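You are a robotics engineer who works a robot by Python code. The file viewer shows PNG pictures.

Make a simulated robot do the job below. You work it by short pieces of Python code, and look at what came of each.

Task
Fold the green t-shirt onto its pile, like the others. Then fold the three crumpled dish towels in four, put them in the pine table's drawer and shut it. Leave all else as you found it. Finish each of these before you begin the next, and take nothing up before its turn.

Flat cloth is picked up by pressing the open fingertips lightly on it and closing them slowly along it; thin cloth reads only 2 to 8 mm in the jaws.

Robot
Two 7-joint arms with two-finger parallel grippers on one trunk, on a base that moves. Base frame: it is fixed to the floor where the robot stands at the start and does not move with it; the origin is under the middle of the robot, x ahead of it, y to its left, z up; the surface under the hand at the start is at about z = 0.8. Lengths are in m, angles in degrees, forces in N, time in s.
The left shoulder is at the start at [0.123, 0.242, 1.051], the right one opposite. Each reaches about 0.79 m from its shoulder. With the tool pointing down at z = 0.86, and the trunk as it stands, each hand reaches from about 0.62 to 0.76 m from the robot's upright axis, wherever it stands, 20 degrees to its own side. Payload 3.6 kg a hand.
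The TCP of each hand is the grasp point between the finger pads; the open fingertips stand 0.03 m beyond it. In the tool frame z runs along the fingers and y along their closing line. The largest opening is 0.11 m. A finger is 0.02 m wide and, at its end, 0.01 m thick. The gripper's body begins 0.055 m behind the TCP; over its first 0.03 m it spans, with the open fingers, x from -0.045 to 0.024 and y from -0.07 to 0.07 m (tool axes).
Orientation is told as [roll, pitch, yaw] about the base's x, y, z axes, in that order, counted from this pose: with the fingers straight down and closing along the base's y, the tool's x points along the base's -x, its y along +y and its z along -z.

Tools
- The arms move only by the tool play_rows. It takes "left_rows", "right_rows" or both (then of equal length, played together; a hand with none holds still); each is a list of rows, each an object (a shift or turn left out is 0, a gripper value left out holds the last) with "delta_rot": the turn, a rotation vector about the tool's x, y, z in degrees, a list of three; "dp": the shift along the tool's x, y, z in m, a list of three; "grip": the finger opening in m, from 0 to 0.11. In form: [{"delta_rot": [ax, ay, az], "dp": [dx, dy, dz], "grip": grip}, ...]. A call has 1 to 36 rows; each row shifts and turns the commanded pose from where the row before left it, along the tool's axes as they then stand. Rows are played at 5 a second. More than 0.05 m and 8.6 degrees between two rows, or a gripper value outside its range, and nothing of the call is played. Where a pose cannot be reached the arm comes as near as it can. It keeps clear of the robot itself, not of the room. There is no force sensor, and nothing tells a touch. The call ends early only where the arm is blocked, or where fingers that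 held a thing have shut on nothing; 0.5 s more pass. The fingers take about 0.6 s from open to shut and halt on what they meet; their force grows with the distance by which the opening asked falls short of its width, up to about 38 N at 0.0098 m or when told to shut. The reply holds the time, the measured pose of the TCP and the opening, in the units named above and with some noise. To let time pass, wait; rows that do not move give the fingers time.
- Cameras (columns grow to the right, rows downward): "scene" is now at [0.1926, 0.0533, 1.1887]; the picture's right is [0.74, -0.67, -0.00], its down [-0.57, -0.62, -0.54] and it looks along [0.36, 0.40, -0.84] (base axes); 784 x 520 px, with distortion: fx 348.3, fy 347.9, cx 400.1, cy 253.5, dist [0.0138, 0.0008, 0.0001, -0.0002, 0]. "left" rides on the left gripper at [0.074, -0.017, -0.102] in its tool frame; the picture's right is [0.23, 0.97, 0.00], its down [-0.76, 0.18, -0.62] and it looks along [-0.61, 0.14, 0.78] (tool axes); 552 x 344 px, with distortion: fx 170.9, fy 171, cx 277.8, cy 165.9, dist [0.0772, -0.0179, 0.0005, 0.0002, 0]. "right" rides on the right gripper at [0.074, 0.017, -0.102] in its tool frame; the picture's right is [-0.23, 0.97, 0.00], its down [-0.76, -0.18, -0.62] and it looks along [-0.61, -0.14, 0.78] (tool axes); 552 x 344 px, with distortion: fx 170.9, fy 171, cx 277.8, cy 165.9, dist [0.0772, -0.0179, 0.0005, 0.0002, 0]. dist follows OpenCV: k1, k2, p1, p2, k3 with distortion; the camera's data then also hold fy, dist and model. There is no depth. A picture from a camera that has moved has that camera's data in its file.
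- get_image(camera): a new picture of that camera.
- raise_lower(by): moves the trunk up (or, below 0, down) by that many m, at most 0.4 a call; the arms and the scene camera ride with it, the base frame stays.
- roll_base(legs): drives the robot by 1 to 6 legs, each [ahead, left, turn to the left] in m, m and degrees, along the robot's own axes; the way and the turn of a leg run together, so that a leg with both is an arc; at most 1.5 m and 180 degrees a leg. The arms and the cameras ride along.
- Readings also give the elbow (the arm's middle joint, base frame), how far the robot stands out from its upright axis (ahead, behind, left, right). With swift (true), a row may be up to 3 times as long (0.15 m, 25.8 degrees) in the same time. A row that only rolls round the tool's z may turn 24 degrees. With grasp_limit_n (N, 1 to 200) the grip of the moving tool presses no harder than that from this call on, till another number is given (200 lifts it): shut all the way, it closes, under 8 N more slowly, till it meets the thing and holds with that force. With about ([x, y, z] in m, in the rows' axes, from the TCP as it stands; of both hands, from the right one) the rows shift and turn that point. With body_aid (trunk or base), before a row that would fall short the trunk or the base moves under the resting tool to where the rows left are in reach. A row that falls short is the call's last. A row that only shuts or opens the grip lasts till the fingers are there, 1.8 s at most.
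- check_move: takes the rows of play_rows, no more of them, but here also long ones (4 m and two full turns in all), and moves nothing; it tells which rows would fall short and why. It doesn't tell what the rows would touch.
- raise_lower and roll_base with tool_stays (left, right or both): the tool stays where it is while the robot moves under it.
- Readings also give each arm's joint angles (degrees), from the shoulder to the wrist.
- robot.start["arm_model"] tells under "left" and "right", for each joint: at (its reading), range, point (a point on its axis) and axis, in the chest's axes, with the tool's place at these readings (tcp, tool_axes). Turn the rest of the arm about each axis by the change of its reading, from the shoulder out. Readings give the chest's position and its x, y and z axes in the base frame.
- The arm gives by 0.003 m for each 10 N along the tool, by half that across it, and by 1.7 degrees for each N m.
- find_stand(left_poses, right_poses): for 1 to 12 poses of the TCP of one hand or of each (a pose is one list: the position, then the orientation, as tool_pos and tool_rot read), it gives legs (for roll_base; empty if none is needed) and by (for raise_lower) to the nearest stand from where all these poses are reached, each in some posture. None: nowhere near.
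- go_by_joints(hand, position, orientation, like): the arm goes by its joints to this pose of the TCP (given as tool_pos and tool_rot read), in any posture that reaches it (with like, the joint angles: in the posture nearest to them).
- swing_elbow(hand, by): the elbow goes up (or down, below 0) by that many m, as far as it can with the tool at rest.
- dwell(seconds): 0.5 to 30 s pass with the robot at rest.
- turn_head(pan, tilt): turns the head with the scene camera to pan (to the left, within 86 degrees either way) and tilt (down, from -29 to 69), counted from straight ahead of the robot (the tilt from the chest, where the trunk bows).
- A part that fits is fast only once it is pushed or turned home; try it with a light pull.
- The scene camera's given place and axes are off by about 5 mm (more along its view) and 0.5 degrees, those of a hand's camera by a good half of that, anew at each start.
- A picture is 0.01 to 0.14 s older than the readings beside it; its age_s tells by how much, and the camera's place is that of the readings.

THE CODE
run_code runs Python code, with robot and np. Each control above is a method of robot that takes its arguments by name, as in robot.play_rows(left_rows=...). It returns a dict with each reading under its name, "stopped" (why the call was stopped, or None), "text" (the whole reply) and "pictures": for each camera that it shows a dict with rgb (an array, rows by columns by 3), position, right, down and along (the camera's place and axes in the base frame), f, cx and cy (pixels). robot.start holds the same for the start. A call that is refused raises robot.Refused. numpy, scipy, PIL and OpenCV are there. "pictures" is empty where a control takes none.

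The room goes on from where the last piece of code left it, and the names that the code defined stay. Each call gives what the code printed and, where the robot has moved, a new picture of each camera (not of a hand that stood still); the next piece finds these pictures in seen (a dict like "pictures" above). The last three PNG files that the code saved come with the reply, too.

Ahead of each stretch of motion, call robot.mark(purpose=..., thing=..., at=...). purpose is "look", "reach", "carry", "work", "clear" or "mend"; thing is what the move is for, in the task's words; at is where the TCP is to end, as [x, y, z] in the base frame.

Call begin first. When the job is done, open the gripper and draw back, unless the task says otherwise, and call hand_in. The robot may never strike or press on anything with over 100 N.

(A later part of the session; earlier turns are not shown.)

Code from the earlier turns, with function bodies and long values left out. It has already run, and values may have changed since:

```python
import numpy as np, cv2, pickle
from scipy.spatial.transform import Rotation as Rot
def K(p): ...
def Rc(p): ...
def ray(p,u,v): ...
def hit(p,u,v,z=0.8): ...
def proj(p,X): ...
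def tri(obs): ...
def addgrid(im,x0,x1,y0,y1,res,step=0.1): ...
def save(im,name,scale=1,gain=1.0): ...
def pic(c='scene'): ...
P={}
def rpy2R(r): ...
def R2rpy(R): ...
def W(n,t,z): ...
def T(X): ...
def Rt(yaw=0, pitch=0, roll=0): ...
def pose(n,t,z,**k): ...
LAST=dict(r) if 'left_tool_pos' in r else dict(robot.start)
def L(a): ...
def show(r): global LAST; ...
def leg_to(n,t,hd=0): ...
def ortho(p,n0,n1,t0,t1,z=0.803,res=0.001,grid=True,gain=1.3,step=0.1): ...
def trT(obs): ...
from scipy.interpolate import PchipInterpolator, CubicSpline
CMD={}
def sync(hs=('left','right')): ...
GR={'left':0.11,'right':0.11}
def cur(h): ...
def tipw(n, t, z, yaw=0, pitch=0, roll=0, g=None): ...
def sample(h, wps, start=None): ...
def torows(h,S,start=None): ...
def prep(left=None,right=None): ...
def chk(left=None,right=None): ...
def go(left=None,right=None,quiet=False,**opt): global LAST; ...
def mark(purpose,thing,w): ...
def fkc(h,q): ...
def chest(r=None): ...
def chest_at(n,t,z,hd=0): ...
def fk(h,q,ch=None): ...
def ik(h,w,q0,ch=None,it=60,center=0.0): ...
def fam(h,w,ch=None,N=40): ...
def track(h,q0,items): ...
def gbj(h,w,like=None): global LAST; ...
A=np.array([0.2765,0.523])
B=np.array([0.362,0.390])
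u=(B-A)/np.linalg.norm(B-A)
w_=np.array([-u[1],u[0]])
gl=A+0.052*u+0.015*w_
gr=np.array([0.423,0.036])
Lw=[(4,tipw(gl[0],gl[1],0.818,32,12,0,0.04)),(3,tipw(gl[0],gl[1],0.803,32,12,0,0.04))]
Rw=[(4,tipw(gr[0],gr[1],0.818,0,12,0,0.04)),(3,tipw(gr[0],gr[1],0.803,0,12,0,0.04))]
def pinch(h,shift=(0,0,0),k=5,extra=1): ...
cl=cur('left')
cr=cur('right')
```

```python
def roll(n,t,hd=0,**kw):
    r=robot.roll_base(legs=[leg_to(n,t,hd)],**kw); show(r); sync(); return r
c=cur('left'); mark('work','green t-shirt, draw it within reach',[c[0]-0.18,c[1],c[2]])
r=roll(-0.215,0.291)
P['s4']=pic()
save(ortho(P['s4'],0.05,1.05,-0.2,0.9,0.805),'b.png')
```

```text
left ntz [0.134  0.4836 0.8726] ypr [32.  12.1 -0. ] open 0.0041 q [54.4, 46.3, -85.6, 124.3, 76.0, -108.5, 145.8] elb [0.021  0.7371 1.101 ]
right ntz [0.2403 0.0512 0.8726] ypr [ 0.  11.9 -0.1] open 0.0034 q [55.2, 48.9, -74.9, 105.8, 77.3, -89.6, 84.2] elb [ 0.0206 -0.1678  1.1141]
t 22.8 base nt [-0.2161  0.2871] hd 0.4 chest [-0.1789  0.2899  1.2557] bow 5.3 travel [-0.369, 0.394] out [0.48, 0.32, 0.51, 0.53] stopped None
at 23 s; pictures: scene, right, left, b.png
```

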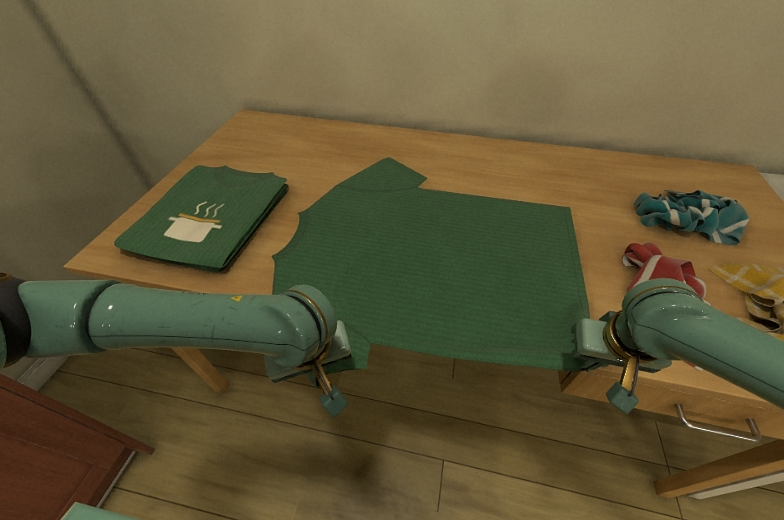

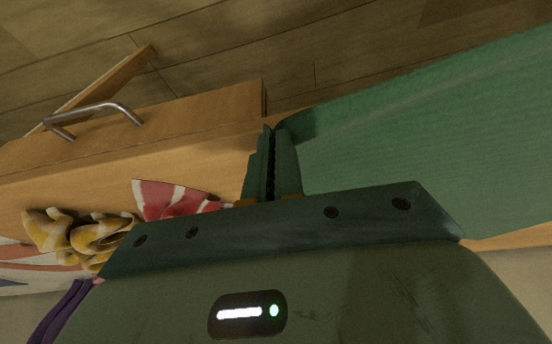

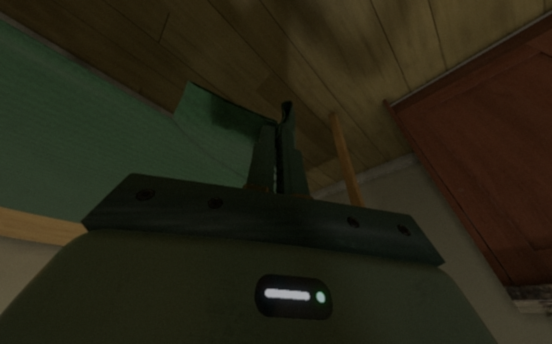

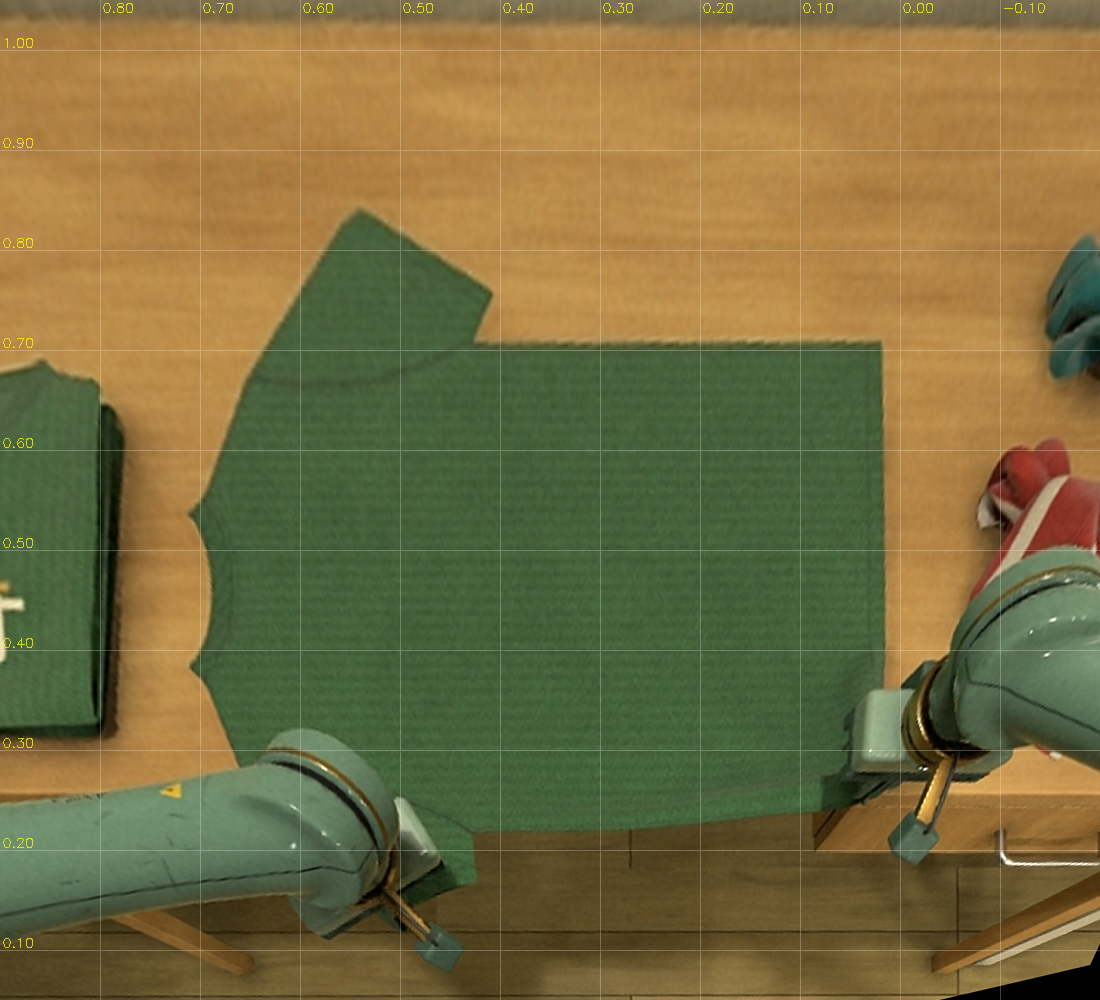

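```python
Z=0.804
Lw=[(5,tipw(0.185,0.485,Z+0.13,20,8))]
Rw=[(5,tipw(0.303,0.052,Z+0.075,0,0))]
mark('work','green t-shirt, fold near side in',tipw(0.512,0.487,Z+0.012))
r=go(Lw,Rw)
r=roll(0.025,0.29,tool_stays='right')
P['s5']=pic()
save(ortho(P['s5'],0.15,1.05,-0.2,0.9,0.805),'b.png')
```

```text
left ntz [0.1818 0.4835 0.9641] ypr [20.   8.   0.1] open 0.0041 q [68.2, 47.5, -79.2, 123.4, 98.7, -113.0, 130.4] elb [0.0498 0.743  1.1529]
right ntz [0.3035 0.0527 0.9093] ypr [0.2 0.1 0.1] open 0.0034 q [66.4, 38.7, -73.7, 84.0, 100.1, -102.6, 75.1] elb [ 0.076  -0.1234  1.1349]
t 24.5 base nt [-0.2156  0.2871] hd 0.4 chest [-0.1774  0.2899  1.2555] bow 5.3 travel [-0.369, 0.394] out [0.57, 0.32, 0.52, 0.49] stopped None
left meas-cmd [ 0.8 -0.1  0.4]
right meas-cmd [0.5 0.7 0.3]
NOTE ["left joints allow a turn about the tool's z of: [310.0, -40.0]", "right joints allow a turn about the tool's z of: [100.0, -250.0]"]
left ntz [0.4217 0.4825 0.9634] ypr [19.6  8.   0.1] open 0.0041 q [68.1, 47.5, -79.2, 123.3, 98.6, -112.9, 130.3] elb [0.2915 0.7432 1.1531]
right ntz [0.3017 0.0514 0.9086] ypr [ 0.2 -0.2  0.1] open 0.0034 q [53.4, 63.5, -82.2, 137.8, 86.8, -100.8, 105.7] elb [ 0.2042 -0.2174  1.1471]
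t 29.9 base nt [0.0291 0.2875] hd -0.6 chest [0.0607 0.2914 1.2556] bow 5.3 travel [-0.369, 0.394] out [0.44, 0.33, 0.52, 0.57] stopped None
at 30 s; pictures: scene, right, left, b.png
```

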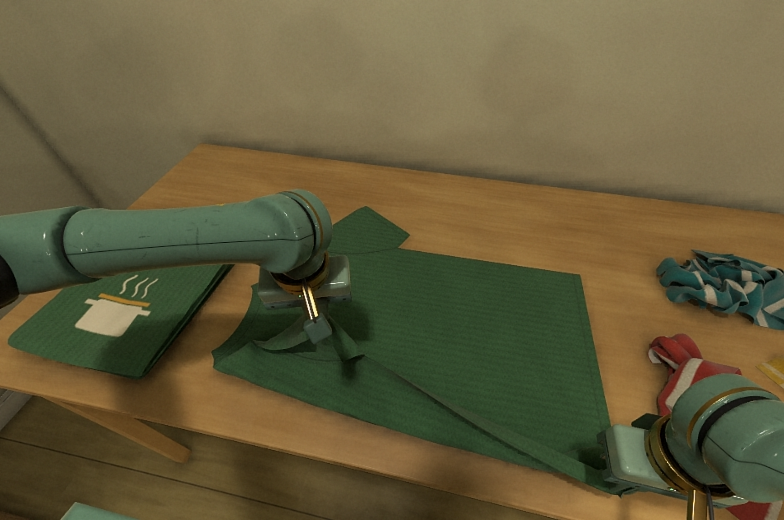

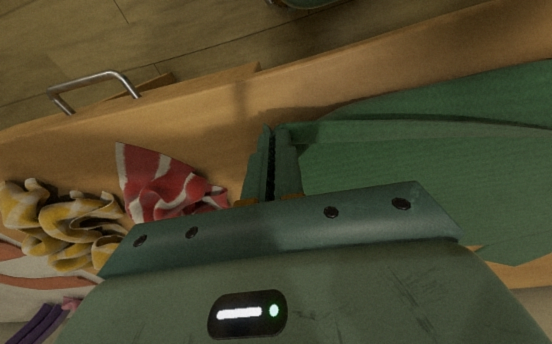

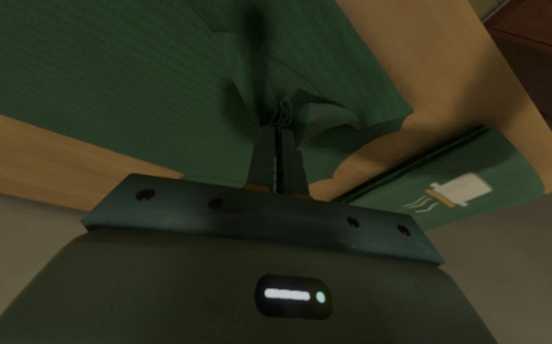

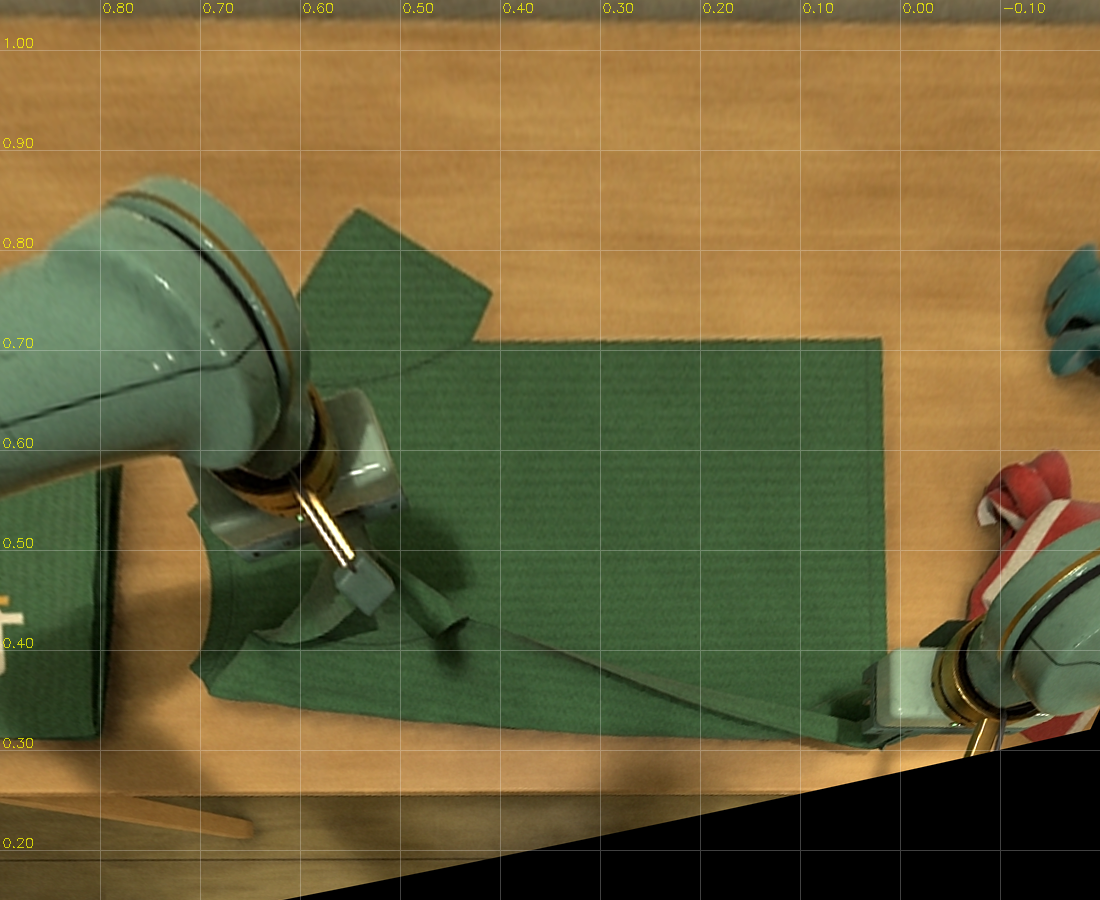

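```python
save(P['s5']['rgb'][260:500,190:640],'a.png',3.5,2.0)
P['l5']=pic('left');save(P['l5']['rgb'][0:200,130:460],'b.png',4.5,3.0)
```

```text
at 30 s; pictures: a.png, b.png
```

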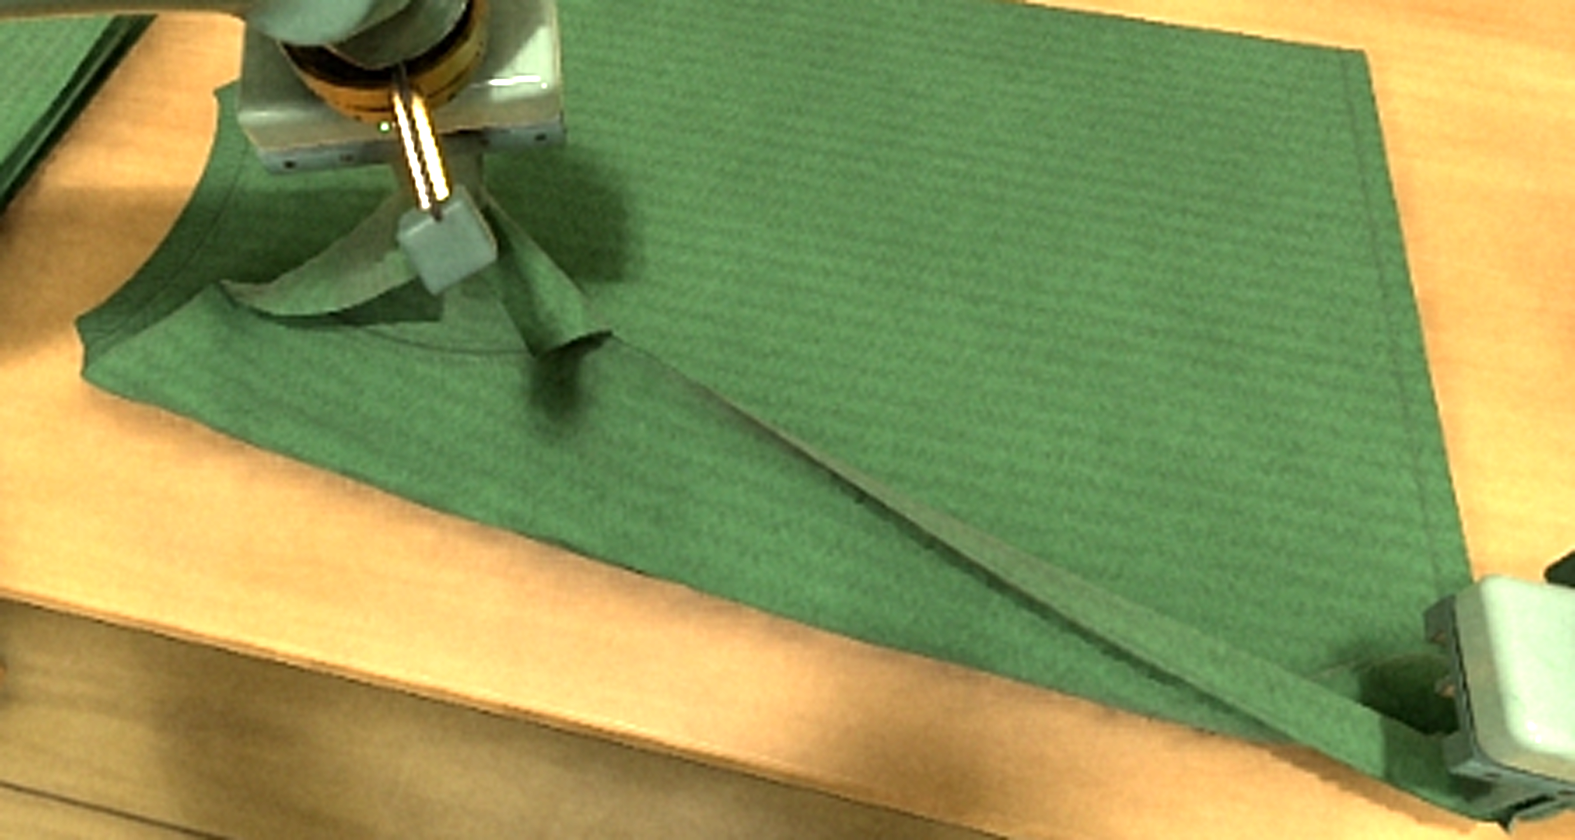

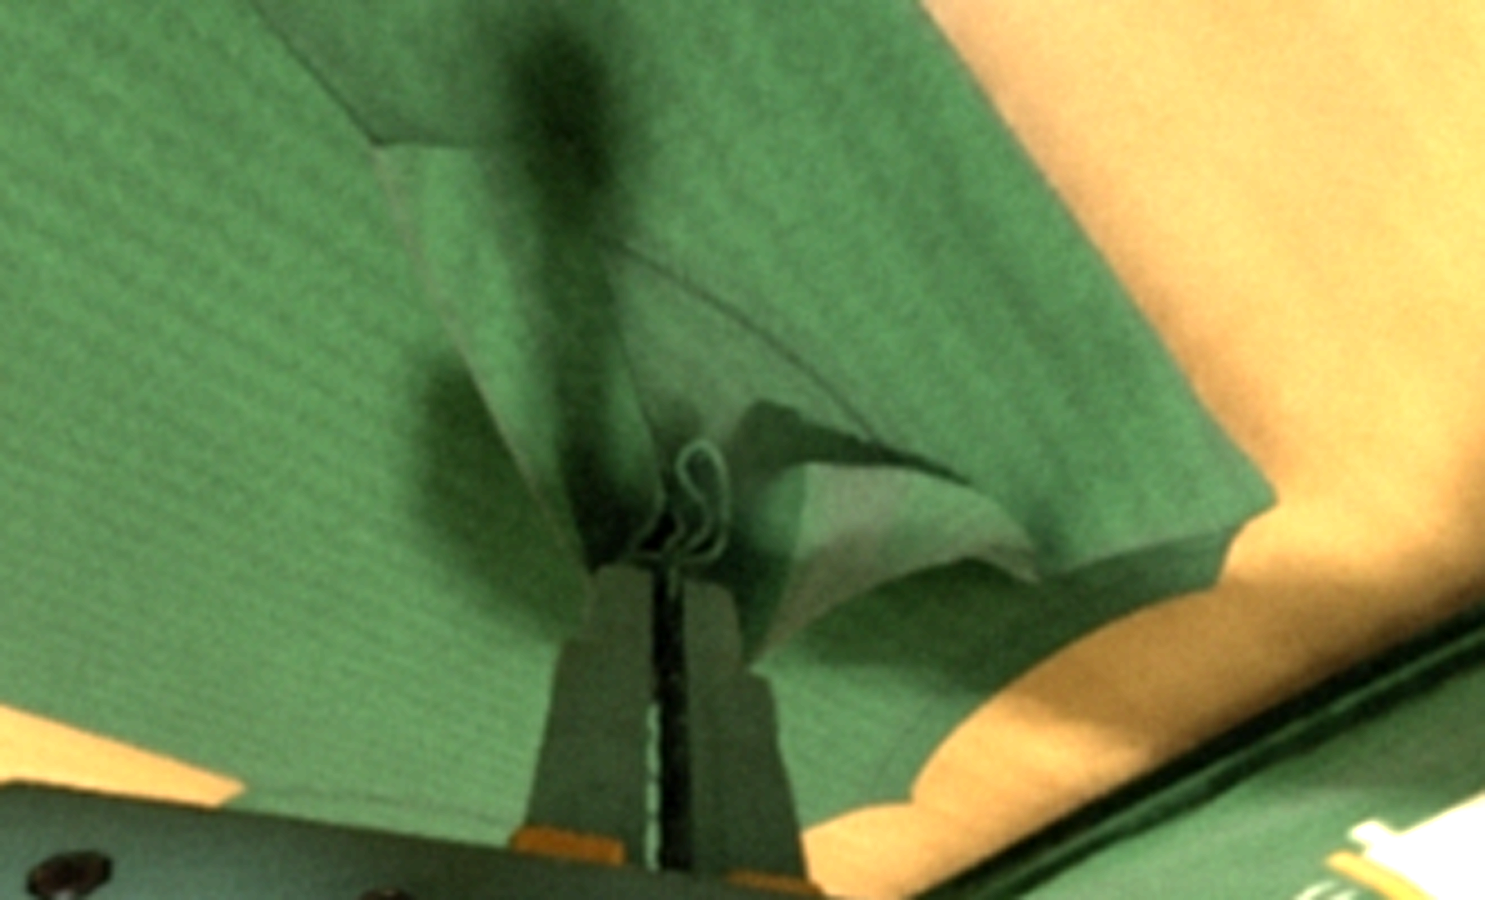

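```python
Lw=[(4,tipw(0.48,0.49,Z+0.07,-6,-8)),(5,tipw(0.527,0.492,Z+0.016,-32,-25))]
Rw=[(4,tipw(0.36,0.05,Z+0.055,0,-15)),(5,tipw(0.408,0.046,Z+0.014,0,-35))]
r=chk(Lw,Rw)
```

```text
left 9 rows; max step 0.024 8.0
right 9 rows; max step 0.019 4.1
every row is in reach
at 30 s; pictures: scene
```

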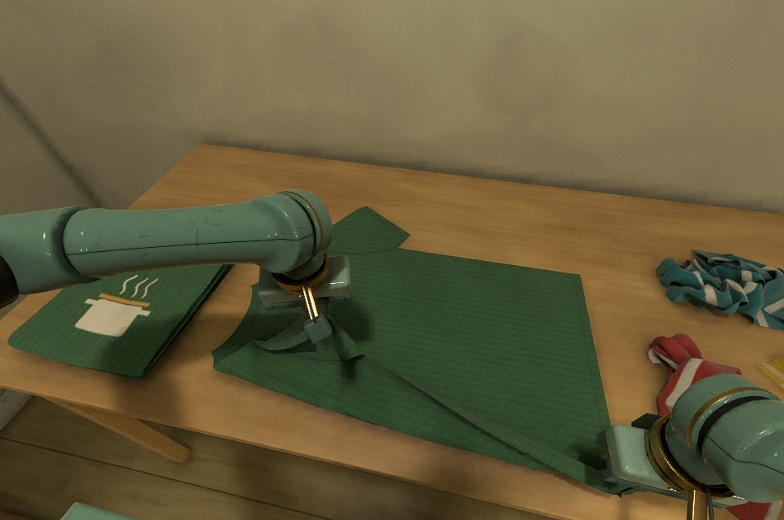

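```python
mark('work','green t-shirt, fold near side in',Lw[-1][1])
r=go(Lw,Rw)
P['s6']=pic()
save(ortho(P['s6'],0.2,0.9,-0.1,0.8,0.807,0.0007,gain=1.8),'b.png')
```

```text
left ntz [0.5374 0.4861 0.8479] ypr [-31.8 -24.9   0. ] open 0.0039 q [67.0, 11.2, -77.8, 42.4, 108.6, -122.4, 42.3] elb [0.3584 0.5652 1.112 ]
right ntz [0.4251 0.046  0.8433] ypr [ -0.2 -35.   -0.2] open 0.0034 q [63.4, 34.3, -85.3, 71.5, 131.0, -119.8, 78.0] elb [ 0.3127 -0.1032  1.1111]
t 32.3 base nt [0.029  0.2875] hd -0.6 chest [0.0604 0.2917 1.2557] bow 5.3 travel [-0.369, 0.394] out [0.64, 0.33, 0.35, 0.46] stopped None
left meas-cmd [-0.4  0.8  0.7]
right meas-cmd [-0.1  0.   0.7]
NOTE ["left joints allow a turn about the tool's z of: [210.0, -130.0]", "right joints allow a turn about the tool's z of: [120.0, -270.0]"]
at 32 s; pictures: scene, right, left, b.png
```

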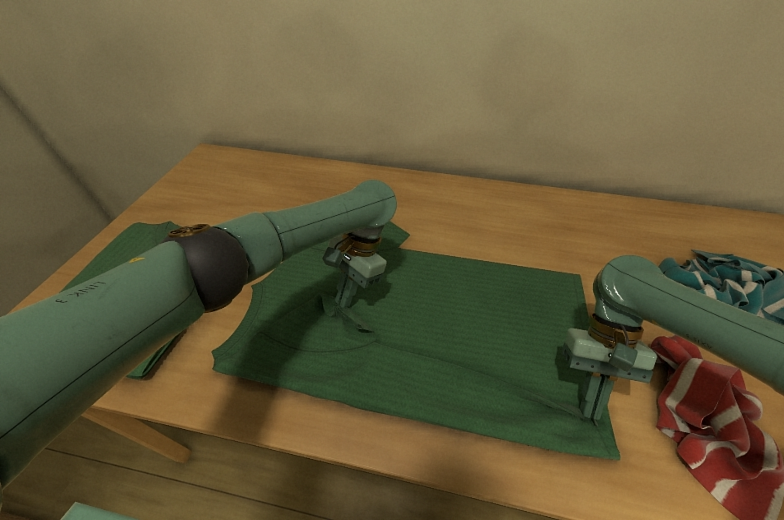

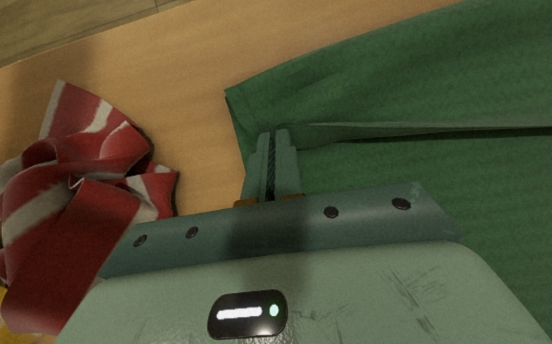

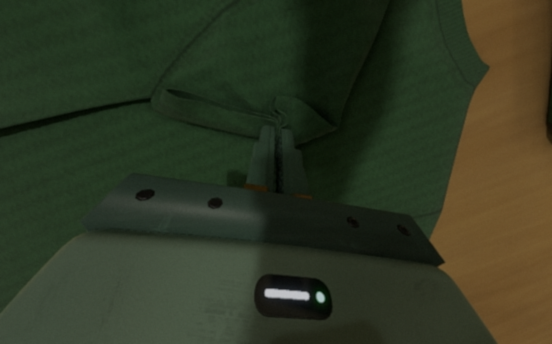

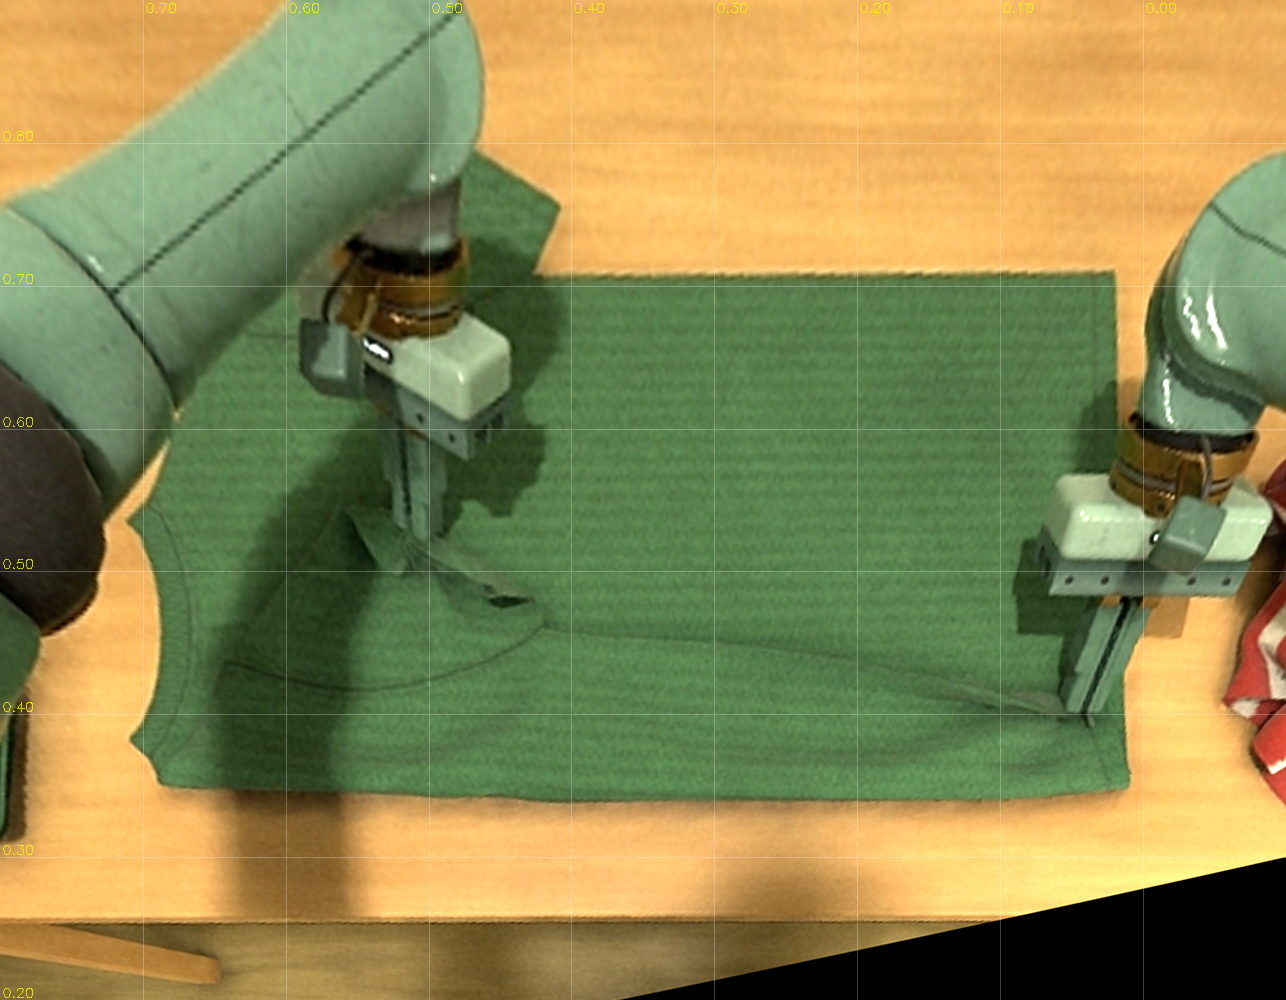

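```python
Lw=[(3,tipw(0.53,0.491,Z+0.016,-32,-25,0,0.035)),(3,tipw(0.56,0.48,Z+0.035,-32,-15,0,0.04)),(5,tipw(0.66,0.5,Z+0.10,-32,15,0,0.04))]
Rw=[(3,tipw(0.411,0.044,Z+0.014,0,-35,0,0.035)),(3,tipw(0.445,0.044,Z+0.03,0,-22,0,0.04)),(5,tipw(0.58,0.045,Z+0.10,0,5,0,0.04))]
r=chk(Lw,Rw)
mark('clear','green t-shirt',Lw[-1][1])
if 'every row' in r['text']:
    r=go(Lw,Rw)
    P['s7']=pic()
    save(ortho(P['s7'],0.2,0.9,-0.1,0.8,0.807,0.0007,gain=1.8),'b.png')
```

```text
left 11 rows; max step 0.029 7.4
right 11 rows; max step 0.037 5.9
every row is in reach
left ntz [0.6535 0.5044 0.9324] ypr [-31.9  14.8   0.2] open 0.041 q [68.6, 26.4, -64.1, 60.6, 89.4, -88.4, 23.1] elb [0.3477 0.6466 1.134 ]
right ntz [0.5765 0.045  0.9345] ypr [-0.1  5.1 -0. ] open 0.0405 q [70.1, 37.4, -73.6, 80.1, 97.9, -100.0, 71.3] elb [ 0.3211 -0.1191  1.1488]
t 35.8 base nt [0.029  0.2875] hd -0.6 chest [0.0611 0.2914 1.2556] bow 5.4 travel [-0.369, 0.394] out [0.66, 0.33, 0.44, 0.48] stopped None
left meas-cmd [ 0.1  0.3 -0.6]
right meas-cmd [-0.9  0.   0.6]
NOTE ["left joints allow a turn about the tool's z of: [190.0, -150.0]", "right joints allow a turn about the tool's z of: [100.0, -240.0]"]
at 36 s; pictures: scene, right, left, b.png
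```

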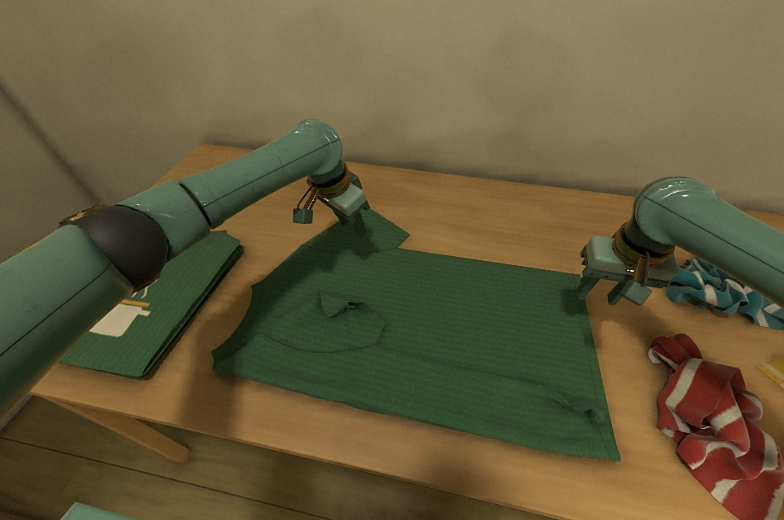

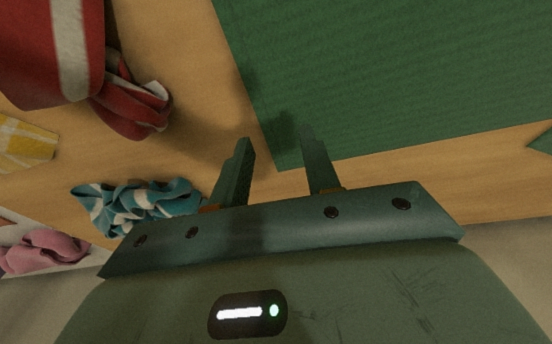

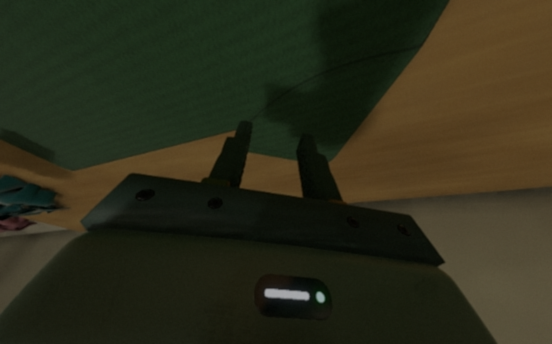

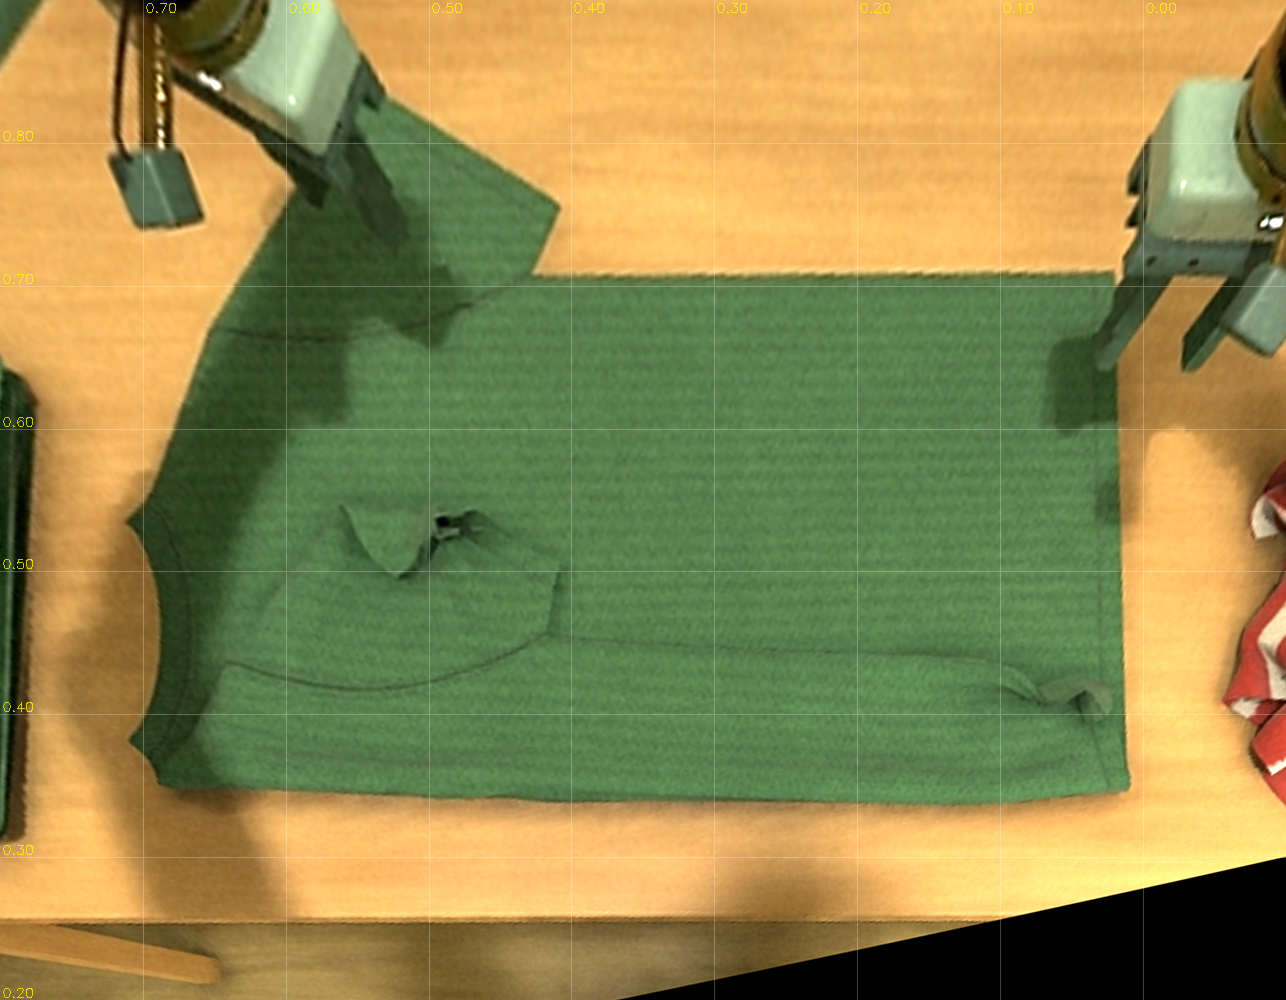

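```python
P['l7']=seen['left'];P['r7']=seen['right']
save(np.hstack([ortho(P['l7'],0.6,0.95,0.35,0.7,0.805,0.0005,gain=2.5,step=0.05),ortho(P['r7'],0.5,0.85,-0.15,0.2,0.805,0.0005,gain=2,step=0.05)]),'a.png')
mark('reach','green t-shirt, far cuff and hem corner',tipw(0.806,0.523,Z))
r=robot.raise_lower(by=-0.16,tool_stays='both');show(r);sync()
```

```text
left ntz [0.6531 0.5042 0.9337] ypr [-31.9  15.1  -0.1] open 0.041 q [89.5, 37.9, -62.7, 86.5, 110.9, -112.9, 48.7] elb [0.3915 0.7032 1.0389]
right ntz [0.5766 0.0448 0.935 ] ypr [ 0.   5.2 -0.2] open 0.0405 q [96.0, 46.9, -73.0, 100.7, 124.8, -122.7, 94.2] elb [ 0.3642 -0.1605  1.0669]
t 38.9 base nt [0.029  0.2875] hd -0.6 chest [0.1141 0.2911 1.0956] bow 14.0 travel [-0.209, 0.554] out [0.66, 0.33, 0.49, 0.52] stopped None
at 39 s; pictures: scene, a.png
```

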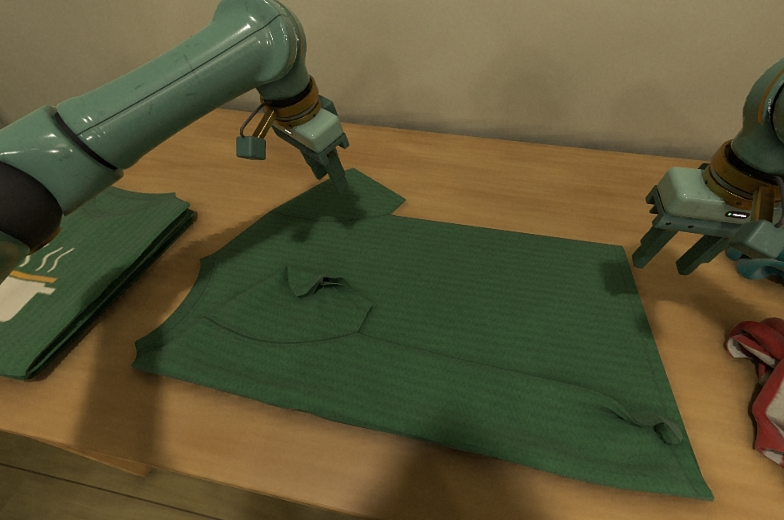

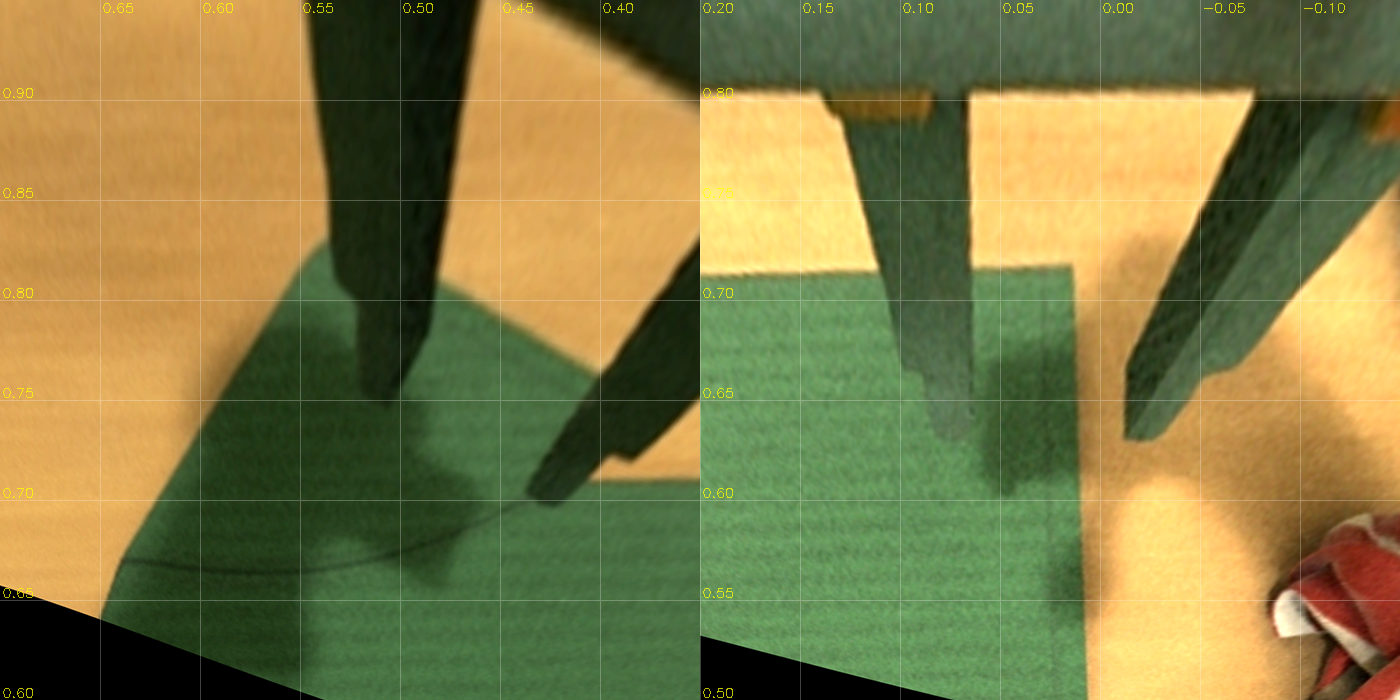

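```python
Lw=[(7,tipw(0.795,0.521,Z+0.025,3,28,0,0.036)),(3,tipw(0.805,0.521,0.8045,3,28,0,0.036))]
Rw=[(7,tipw(0.695,0.044,Z+0.025,0,0,0,0.036)),(3,tipw(0.698,0.044,0.801,0,0,0,0.036))]
r=chk(Lw,Rw)
if 'every row' in r['text']: r=go(Lw,Rw)
```

```text
left 10 rows; max step 0.031 8.7
right 10 rows; max step 0.029 1.2
every row is in reach
Traceback (most recent call last):
  File "code23", line 5, in <module>
    if 'every row' in r['text']: r=go(Lw,Rw)
                                   ~~^^^^^^^
  File "code9", line 53, in go
    assert a<=0.05*lim and b<=8.6*lim,(h,a,b)
           ^^^^^^^^^^^^^^^^^^^^^^^^^^
AssertionError: ('left', np.float64(0.03067696743136043), np.float64(8.705313211234195))
at 39 s; pictures: scene
```

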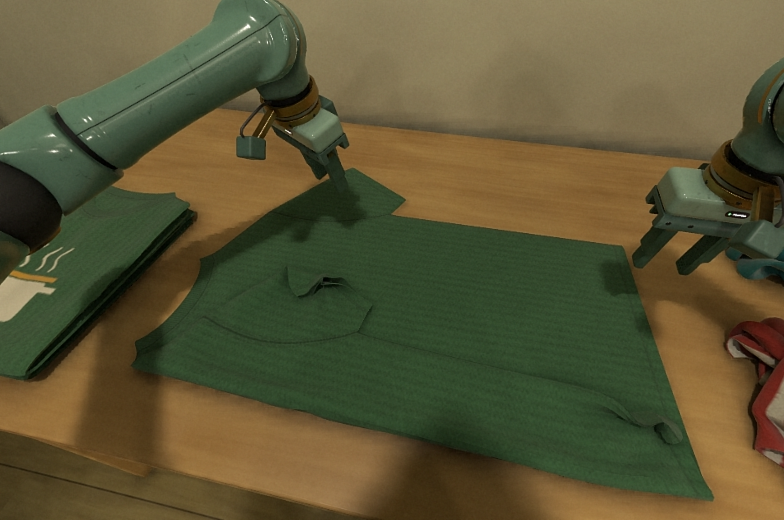

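```python
def spl(h,wps,start=None):
    if isinstance(wps,np.ndarray): wps=[(1,list(v)) for v in wps]
    c=cur(h) if start is None else np.array(start,float); ks=[0];vs=[c]
    for k,w in wps:
        w=list(w)+[None]*(7-len(w)); v=np.array([vs[-1][i] if w[i] is None else w[i] for i in range(7)],float)
        ks.append(ks[-1]+k);vs.append(v)
    vs=np.array(vs); vs[0,3]+=360*np.round((vs[1,3]-vs[0,3])/360)
    f=PchipInterpolator(ks,vs); K_=ks[-1]
    return (lambda s: f(np.clip(s,0,K_))),K_
LIM=[0.047,8.2]
def prep(left=None,right=None,swift=False):
    F={h:spl(h,w) for h,w in (('left',left),('right',right)) if w is not None}
    N=max(k for f,k in F.values()); m=3 if swift else 1
    ss=np.linspace(0,N,int(N*20)+1); cost=np.full(len(ss)-1,N/(len(ss)-1))
    for f,k in F.values():
        V=f(ss); Rs=Rot.from_euler('ZYX',V[:,3:6]*[1,-1,1],degrees=True)
        cost=np.maximum(cost,np.linalg.norm(np.diff(V[:,:3],axis=0),axis=1)/(LIM[0]*m))
        cost=np.maximum(cost,np.degrees((Rs[:-1].inv()*Rs[1:]).magnitude())/(LIM[1]*m))
    C=np.r_[0,np.cumsum(cost)]; M=int(np.ceil(C[-1]-1e-6))
    sk=np.interp(np.arange(1,M+1)*C[-1]/M,C,ss)
    return {h:F[h][0](sk) for h in F},M
def go(left=None,right=None,quiet=False,check=True,**opt):
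    global LAST
    S,N=prep(left,right,opt.get('swift',False))
    if check:
        kw={}
        for h in S:
            idx=np.arange(N) if N<=36 else np.unique(np.round(np.linspace(0,N-1,36)).astype(int))
            kw[h+'_rows']=torows(h,S[h][idx])[0]
        c=robot.check_move(**kw)
        if 'every row is in reach' not in c['text']: raise RuntimeError('not played (%d rows): '%N+c['text'])
    nch=int(np.ceil(N/36)); step=int(np.ceil(N/nch))
    for i in range(0,N,step):
        kw={};ends={}
        for h in S: kw[h+'_rows'],ends[h]=torows(h,S[h][i:i+step])
        r=robot.play_rows(**kw,**opt); LAST=r
        for h in S: CMD[h]=ends[h];GR[h]=float(S[h][i:i+step][-1,6])
        if r['stopped']:
            print('STOPPED',r['text']); sync(list(S)); break
    if not quiet:
        show(r)
        for h in S: print(h,N,'rows, meas-cmd',np.round(T(np.array(r[h+'_tool_pos'])-CMD[h][0])*1000,1))
    extra=[x for x in r['text'].split('\n') if not any(x.startswith(k) for k in ('t:','left_','right_','trunk travel','robot x','stands out','chest ','head pan','left joints allow','right joints allow'))]
    if extra and not r['stopped']: print('NOTE',extra)
    return r
r=go(Lw,Rw)
```

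```text
left ntz [0.7908 0.5201 0.8337] ypr [ 3.  28.4  0.1] open 0.034 q [85.1, 18.5, -63.3, 46.3, 71.9, -78.6, 51.3] elb [0.4269 0.606  1.005 ]
right ntz [0.6977 0.0449 0.8346] ypr [ 0. -0.  0.] open 0.0347 q [89.1, 22.3, -69.3, 48.9, 106.7, -112.3, 60.3] elb [ 0.4235 -0.0457  1.024 ]
t 41.7 base nt [0.029  0.2875] hd -0.6 chest [0.113  0.2915 1.0957] bow 13.9 travel [-0.209, 0.554] out [0.79, 0.33, 0.39, 0.41] stopped None
left 11 rows, meas-cmd [-0.2 -0.2  2.7]
right 11 rows, meas-cmd [-0.3  0.9  3.6]
at 42 s; pictures: scene, right, left
```

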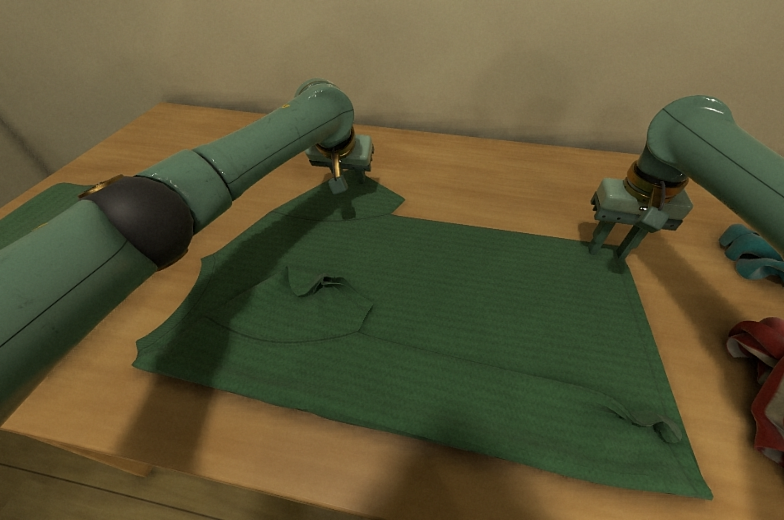

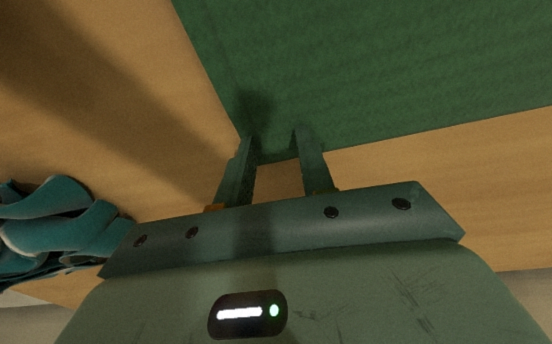

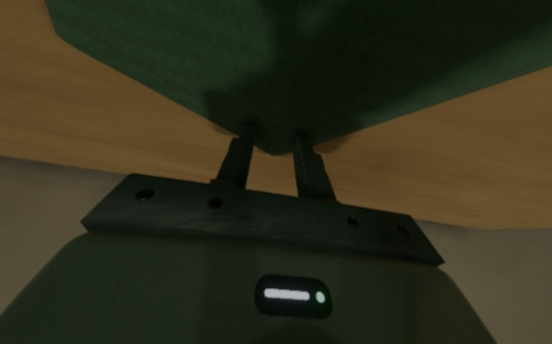

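```python
mark('work','green t-shirt, fold far side in',tipw(0.445,0.521,Z+0.018))
r=go(pinch('left',k=4),pinch('right',(0,0.013,0),k=4))
if r['left_opening']>0.0015 and r['right_opening']>0.0015:
    Lw=[(3,tipw(0.778,0.521,Z+0.07,3,26)),(3,tipw(0.685,0.521,Z+0.155,0,18)),(2,tipw(0.60,0.521,Z+0.155,0,16)),(3,tipw(0.51,0.523,Z+0.085,0,16)),(2,tipw(0.47,0.524,Z+0.04,0,18))]
    Rw=[(3,tipw(0.686,0.056,Z+0.035,0,2)),(3,tipw(0.648,0.054,Z+0.07,0,10)),(2,tipw(0.61,0.052,Z+0.07,0,20)),(3,tipw(0.582,0.05,Z+0.042,0,30)),(2,tipw(0.568,0.049,Z+0.025,0,35))]
    r=go(Lw,Rw)
    P['s8']=pic()
    save(ortho(P['s8'],0.2,0.9,-0.1,0.8,0.807,0.0007,gain=1.8),'b.png')
```

```text
left ntz [0.7912 0.5195 0.8337] ypr [ 2.9 28.1  0. ] open 0.0034 q [85.2, 18.3, -63.1, 45.9, 72.3, -78.9, 50.9] elb [0.427  0.6051 1.0061]
right ntz [0.6978 0.0566 0.8347] ypr [-0.1 -0.   0.2] open 0.0041 q [89.2, 21.3, -69.4, 49.1, 106.7, -112.4, 61.6] elb [ 0.425  -0.0399  1.0239]
t 43.2 base nt [0.029  0.2875] hd -0.6 chest [0.1135 0.291  1.0955] bow 13.9 travel [-0.209, 0.554] out [0.79, 0.33, 0.39, 0.4] stopped None
left 5 rows, meas-cmd [ 0.2 -0.7  2.7]
right 5 rows, meas-cmd [-0.2 -0.4  3.7]
left ntz [0.4616 0.5245 0.8724] ypr [-0.1 18.1  0. ] open 0.0032 q [80.1, 61.5, -72.3, 138.0, 98.5, -110.8, 109.3] elb [0.2975 0.7932 1.0289]
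right ntz [0.5503 0.0503 0.8524] ypr [-0.4 34.7  0.5] open 0.0041 q [71.4, 57.8, -69.3, 127.3, 69.2, -95.3, 96.2] elb [ 0.2967 -0.2005  0.997 ]
t 46.5 base nt [0.029  0.2875] hd -0.6 chest [0.1149 0.2912 1.0952] bow 14.0 travel [-0.209, 0.554] out [0.55, 0.33, 0.57, 0.56] stopped None
left 14 rows, meas-cmd [ 0.9  0.5 -0.1]
right 14 rows, meas-cmd [-0.5  1.3 -1.2]
at 47 s; pictures: scene, right, left, b.png
```

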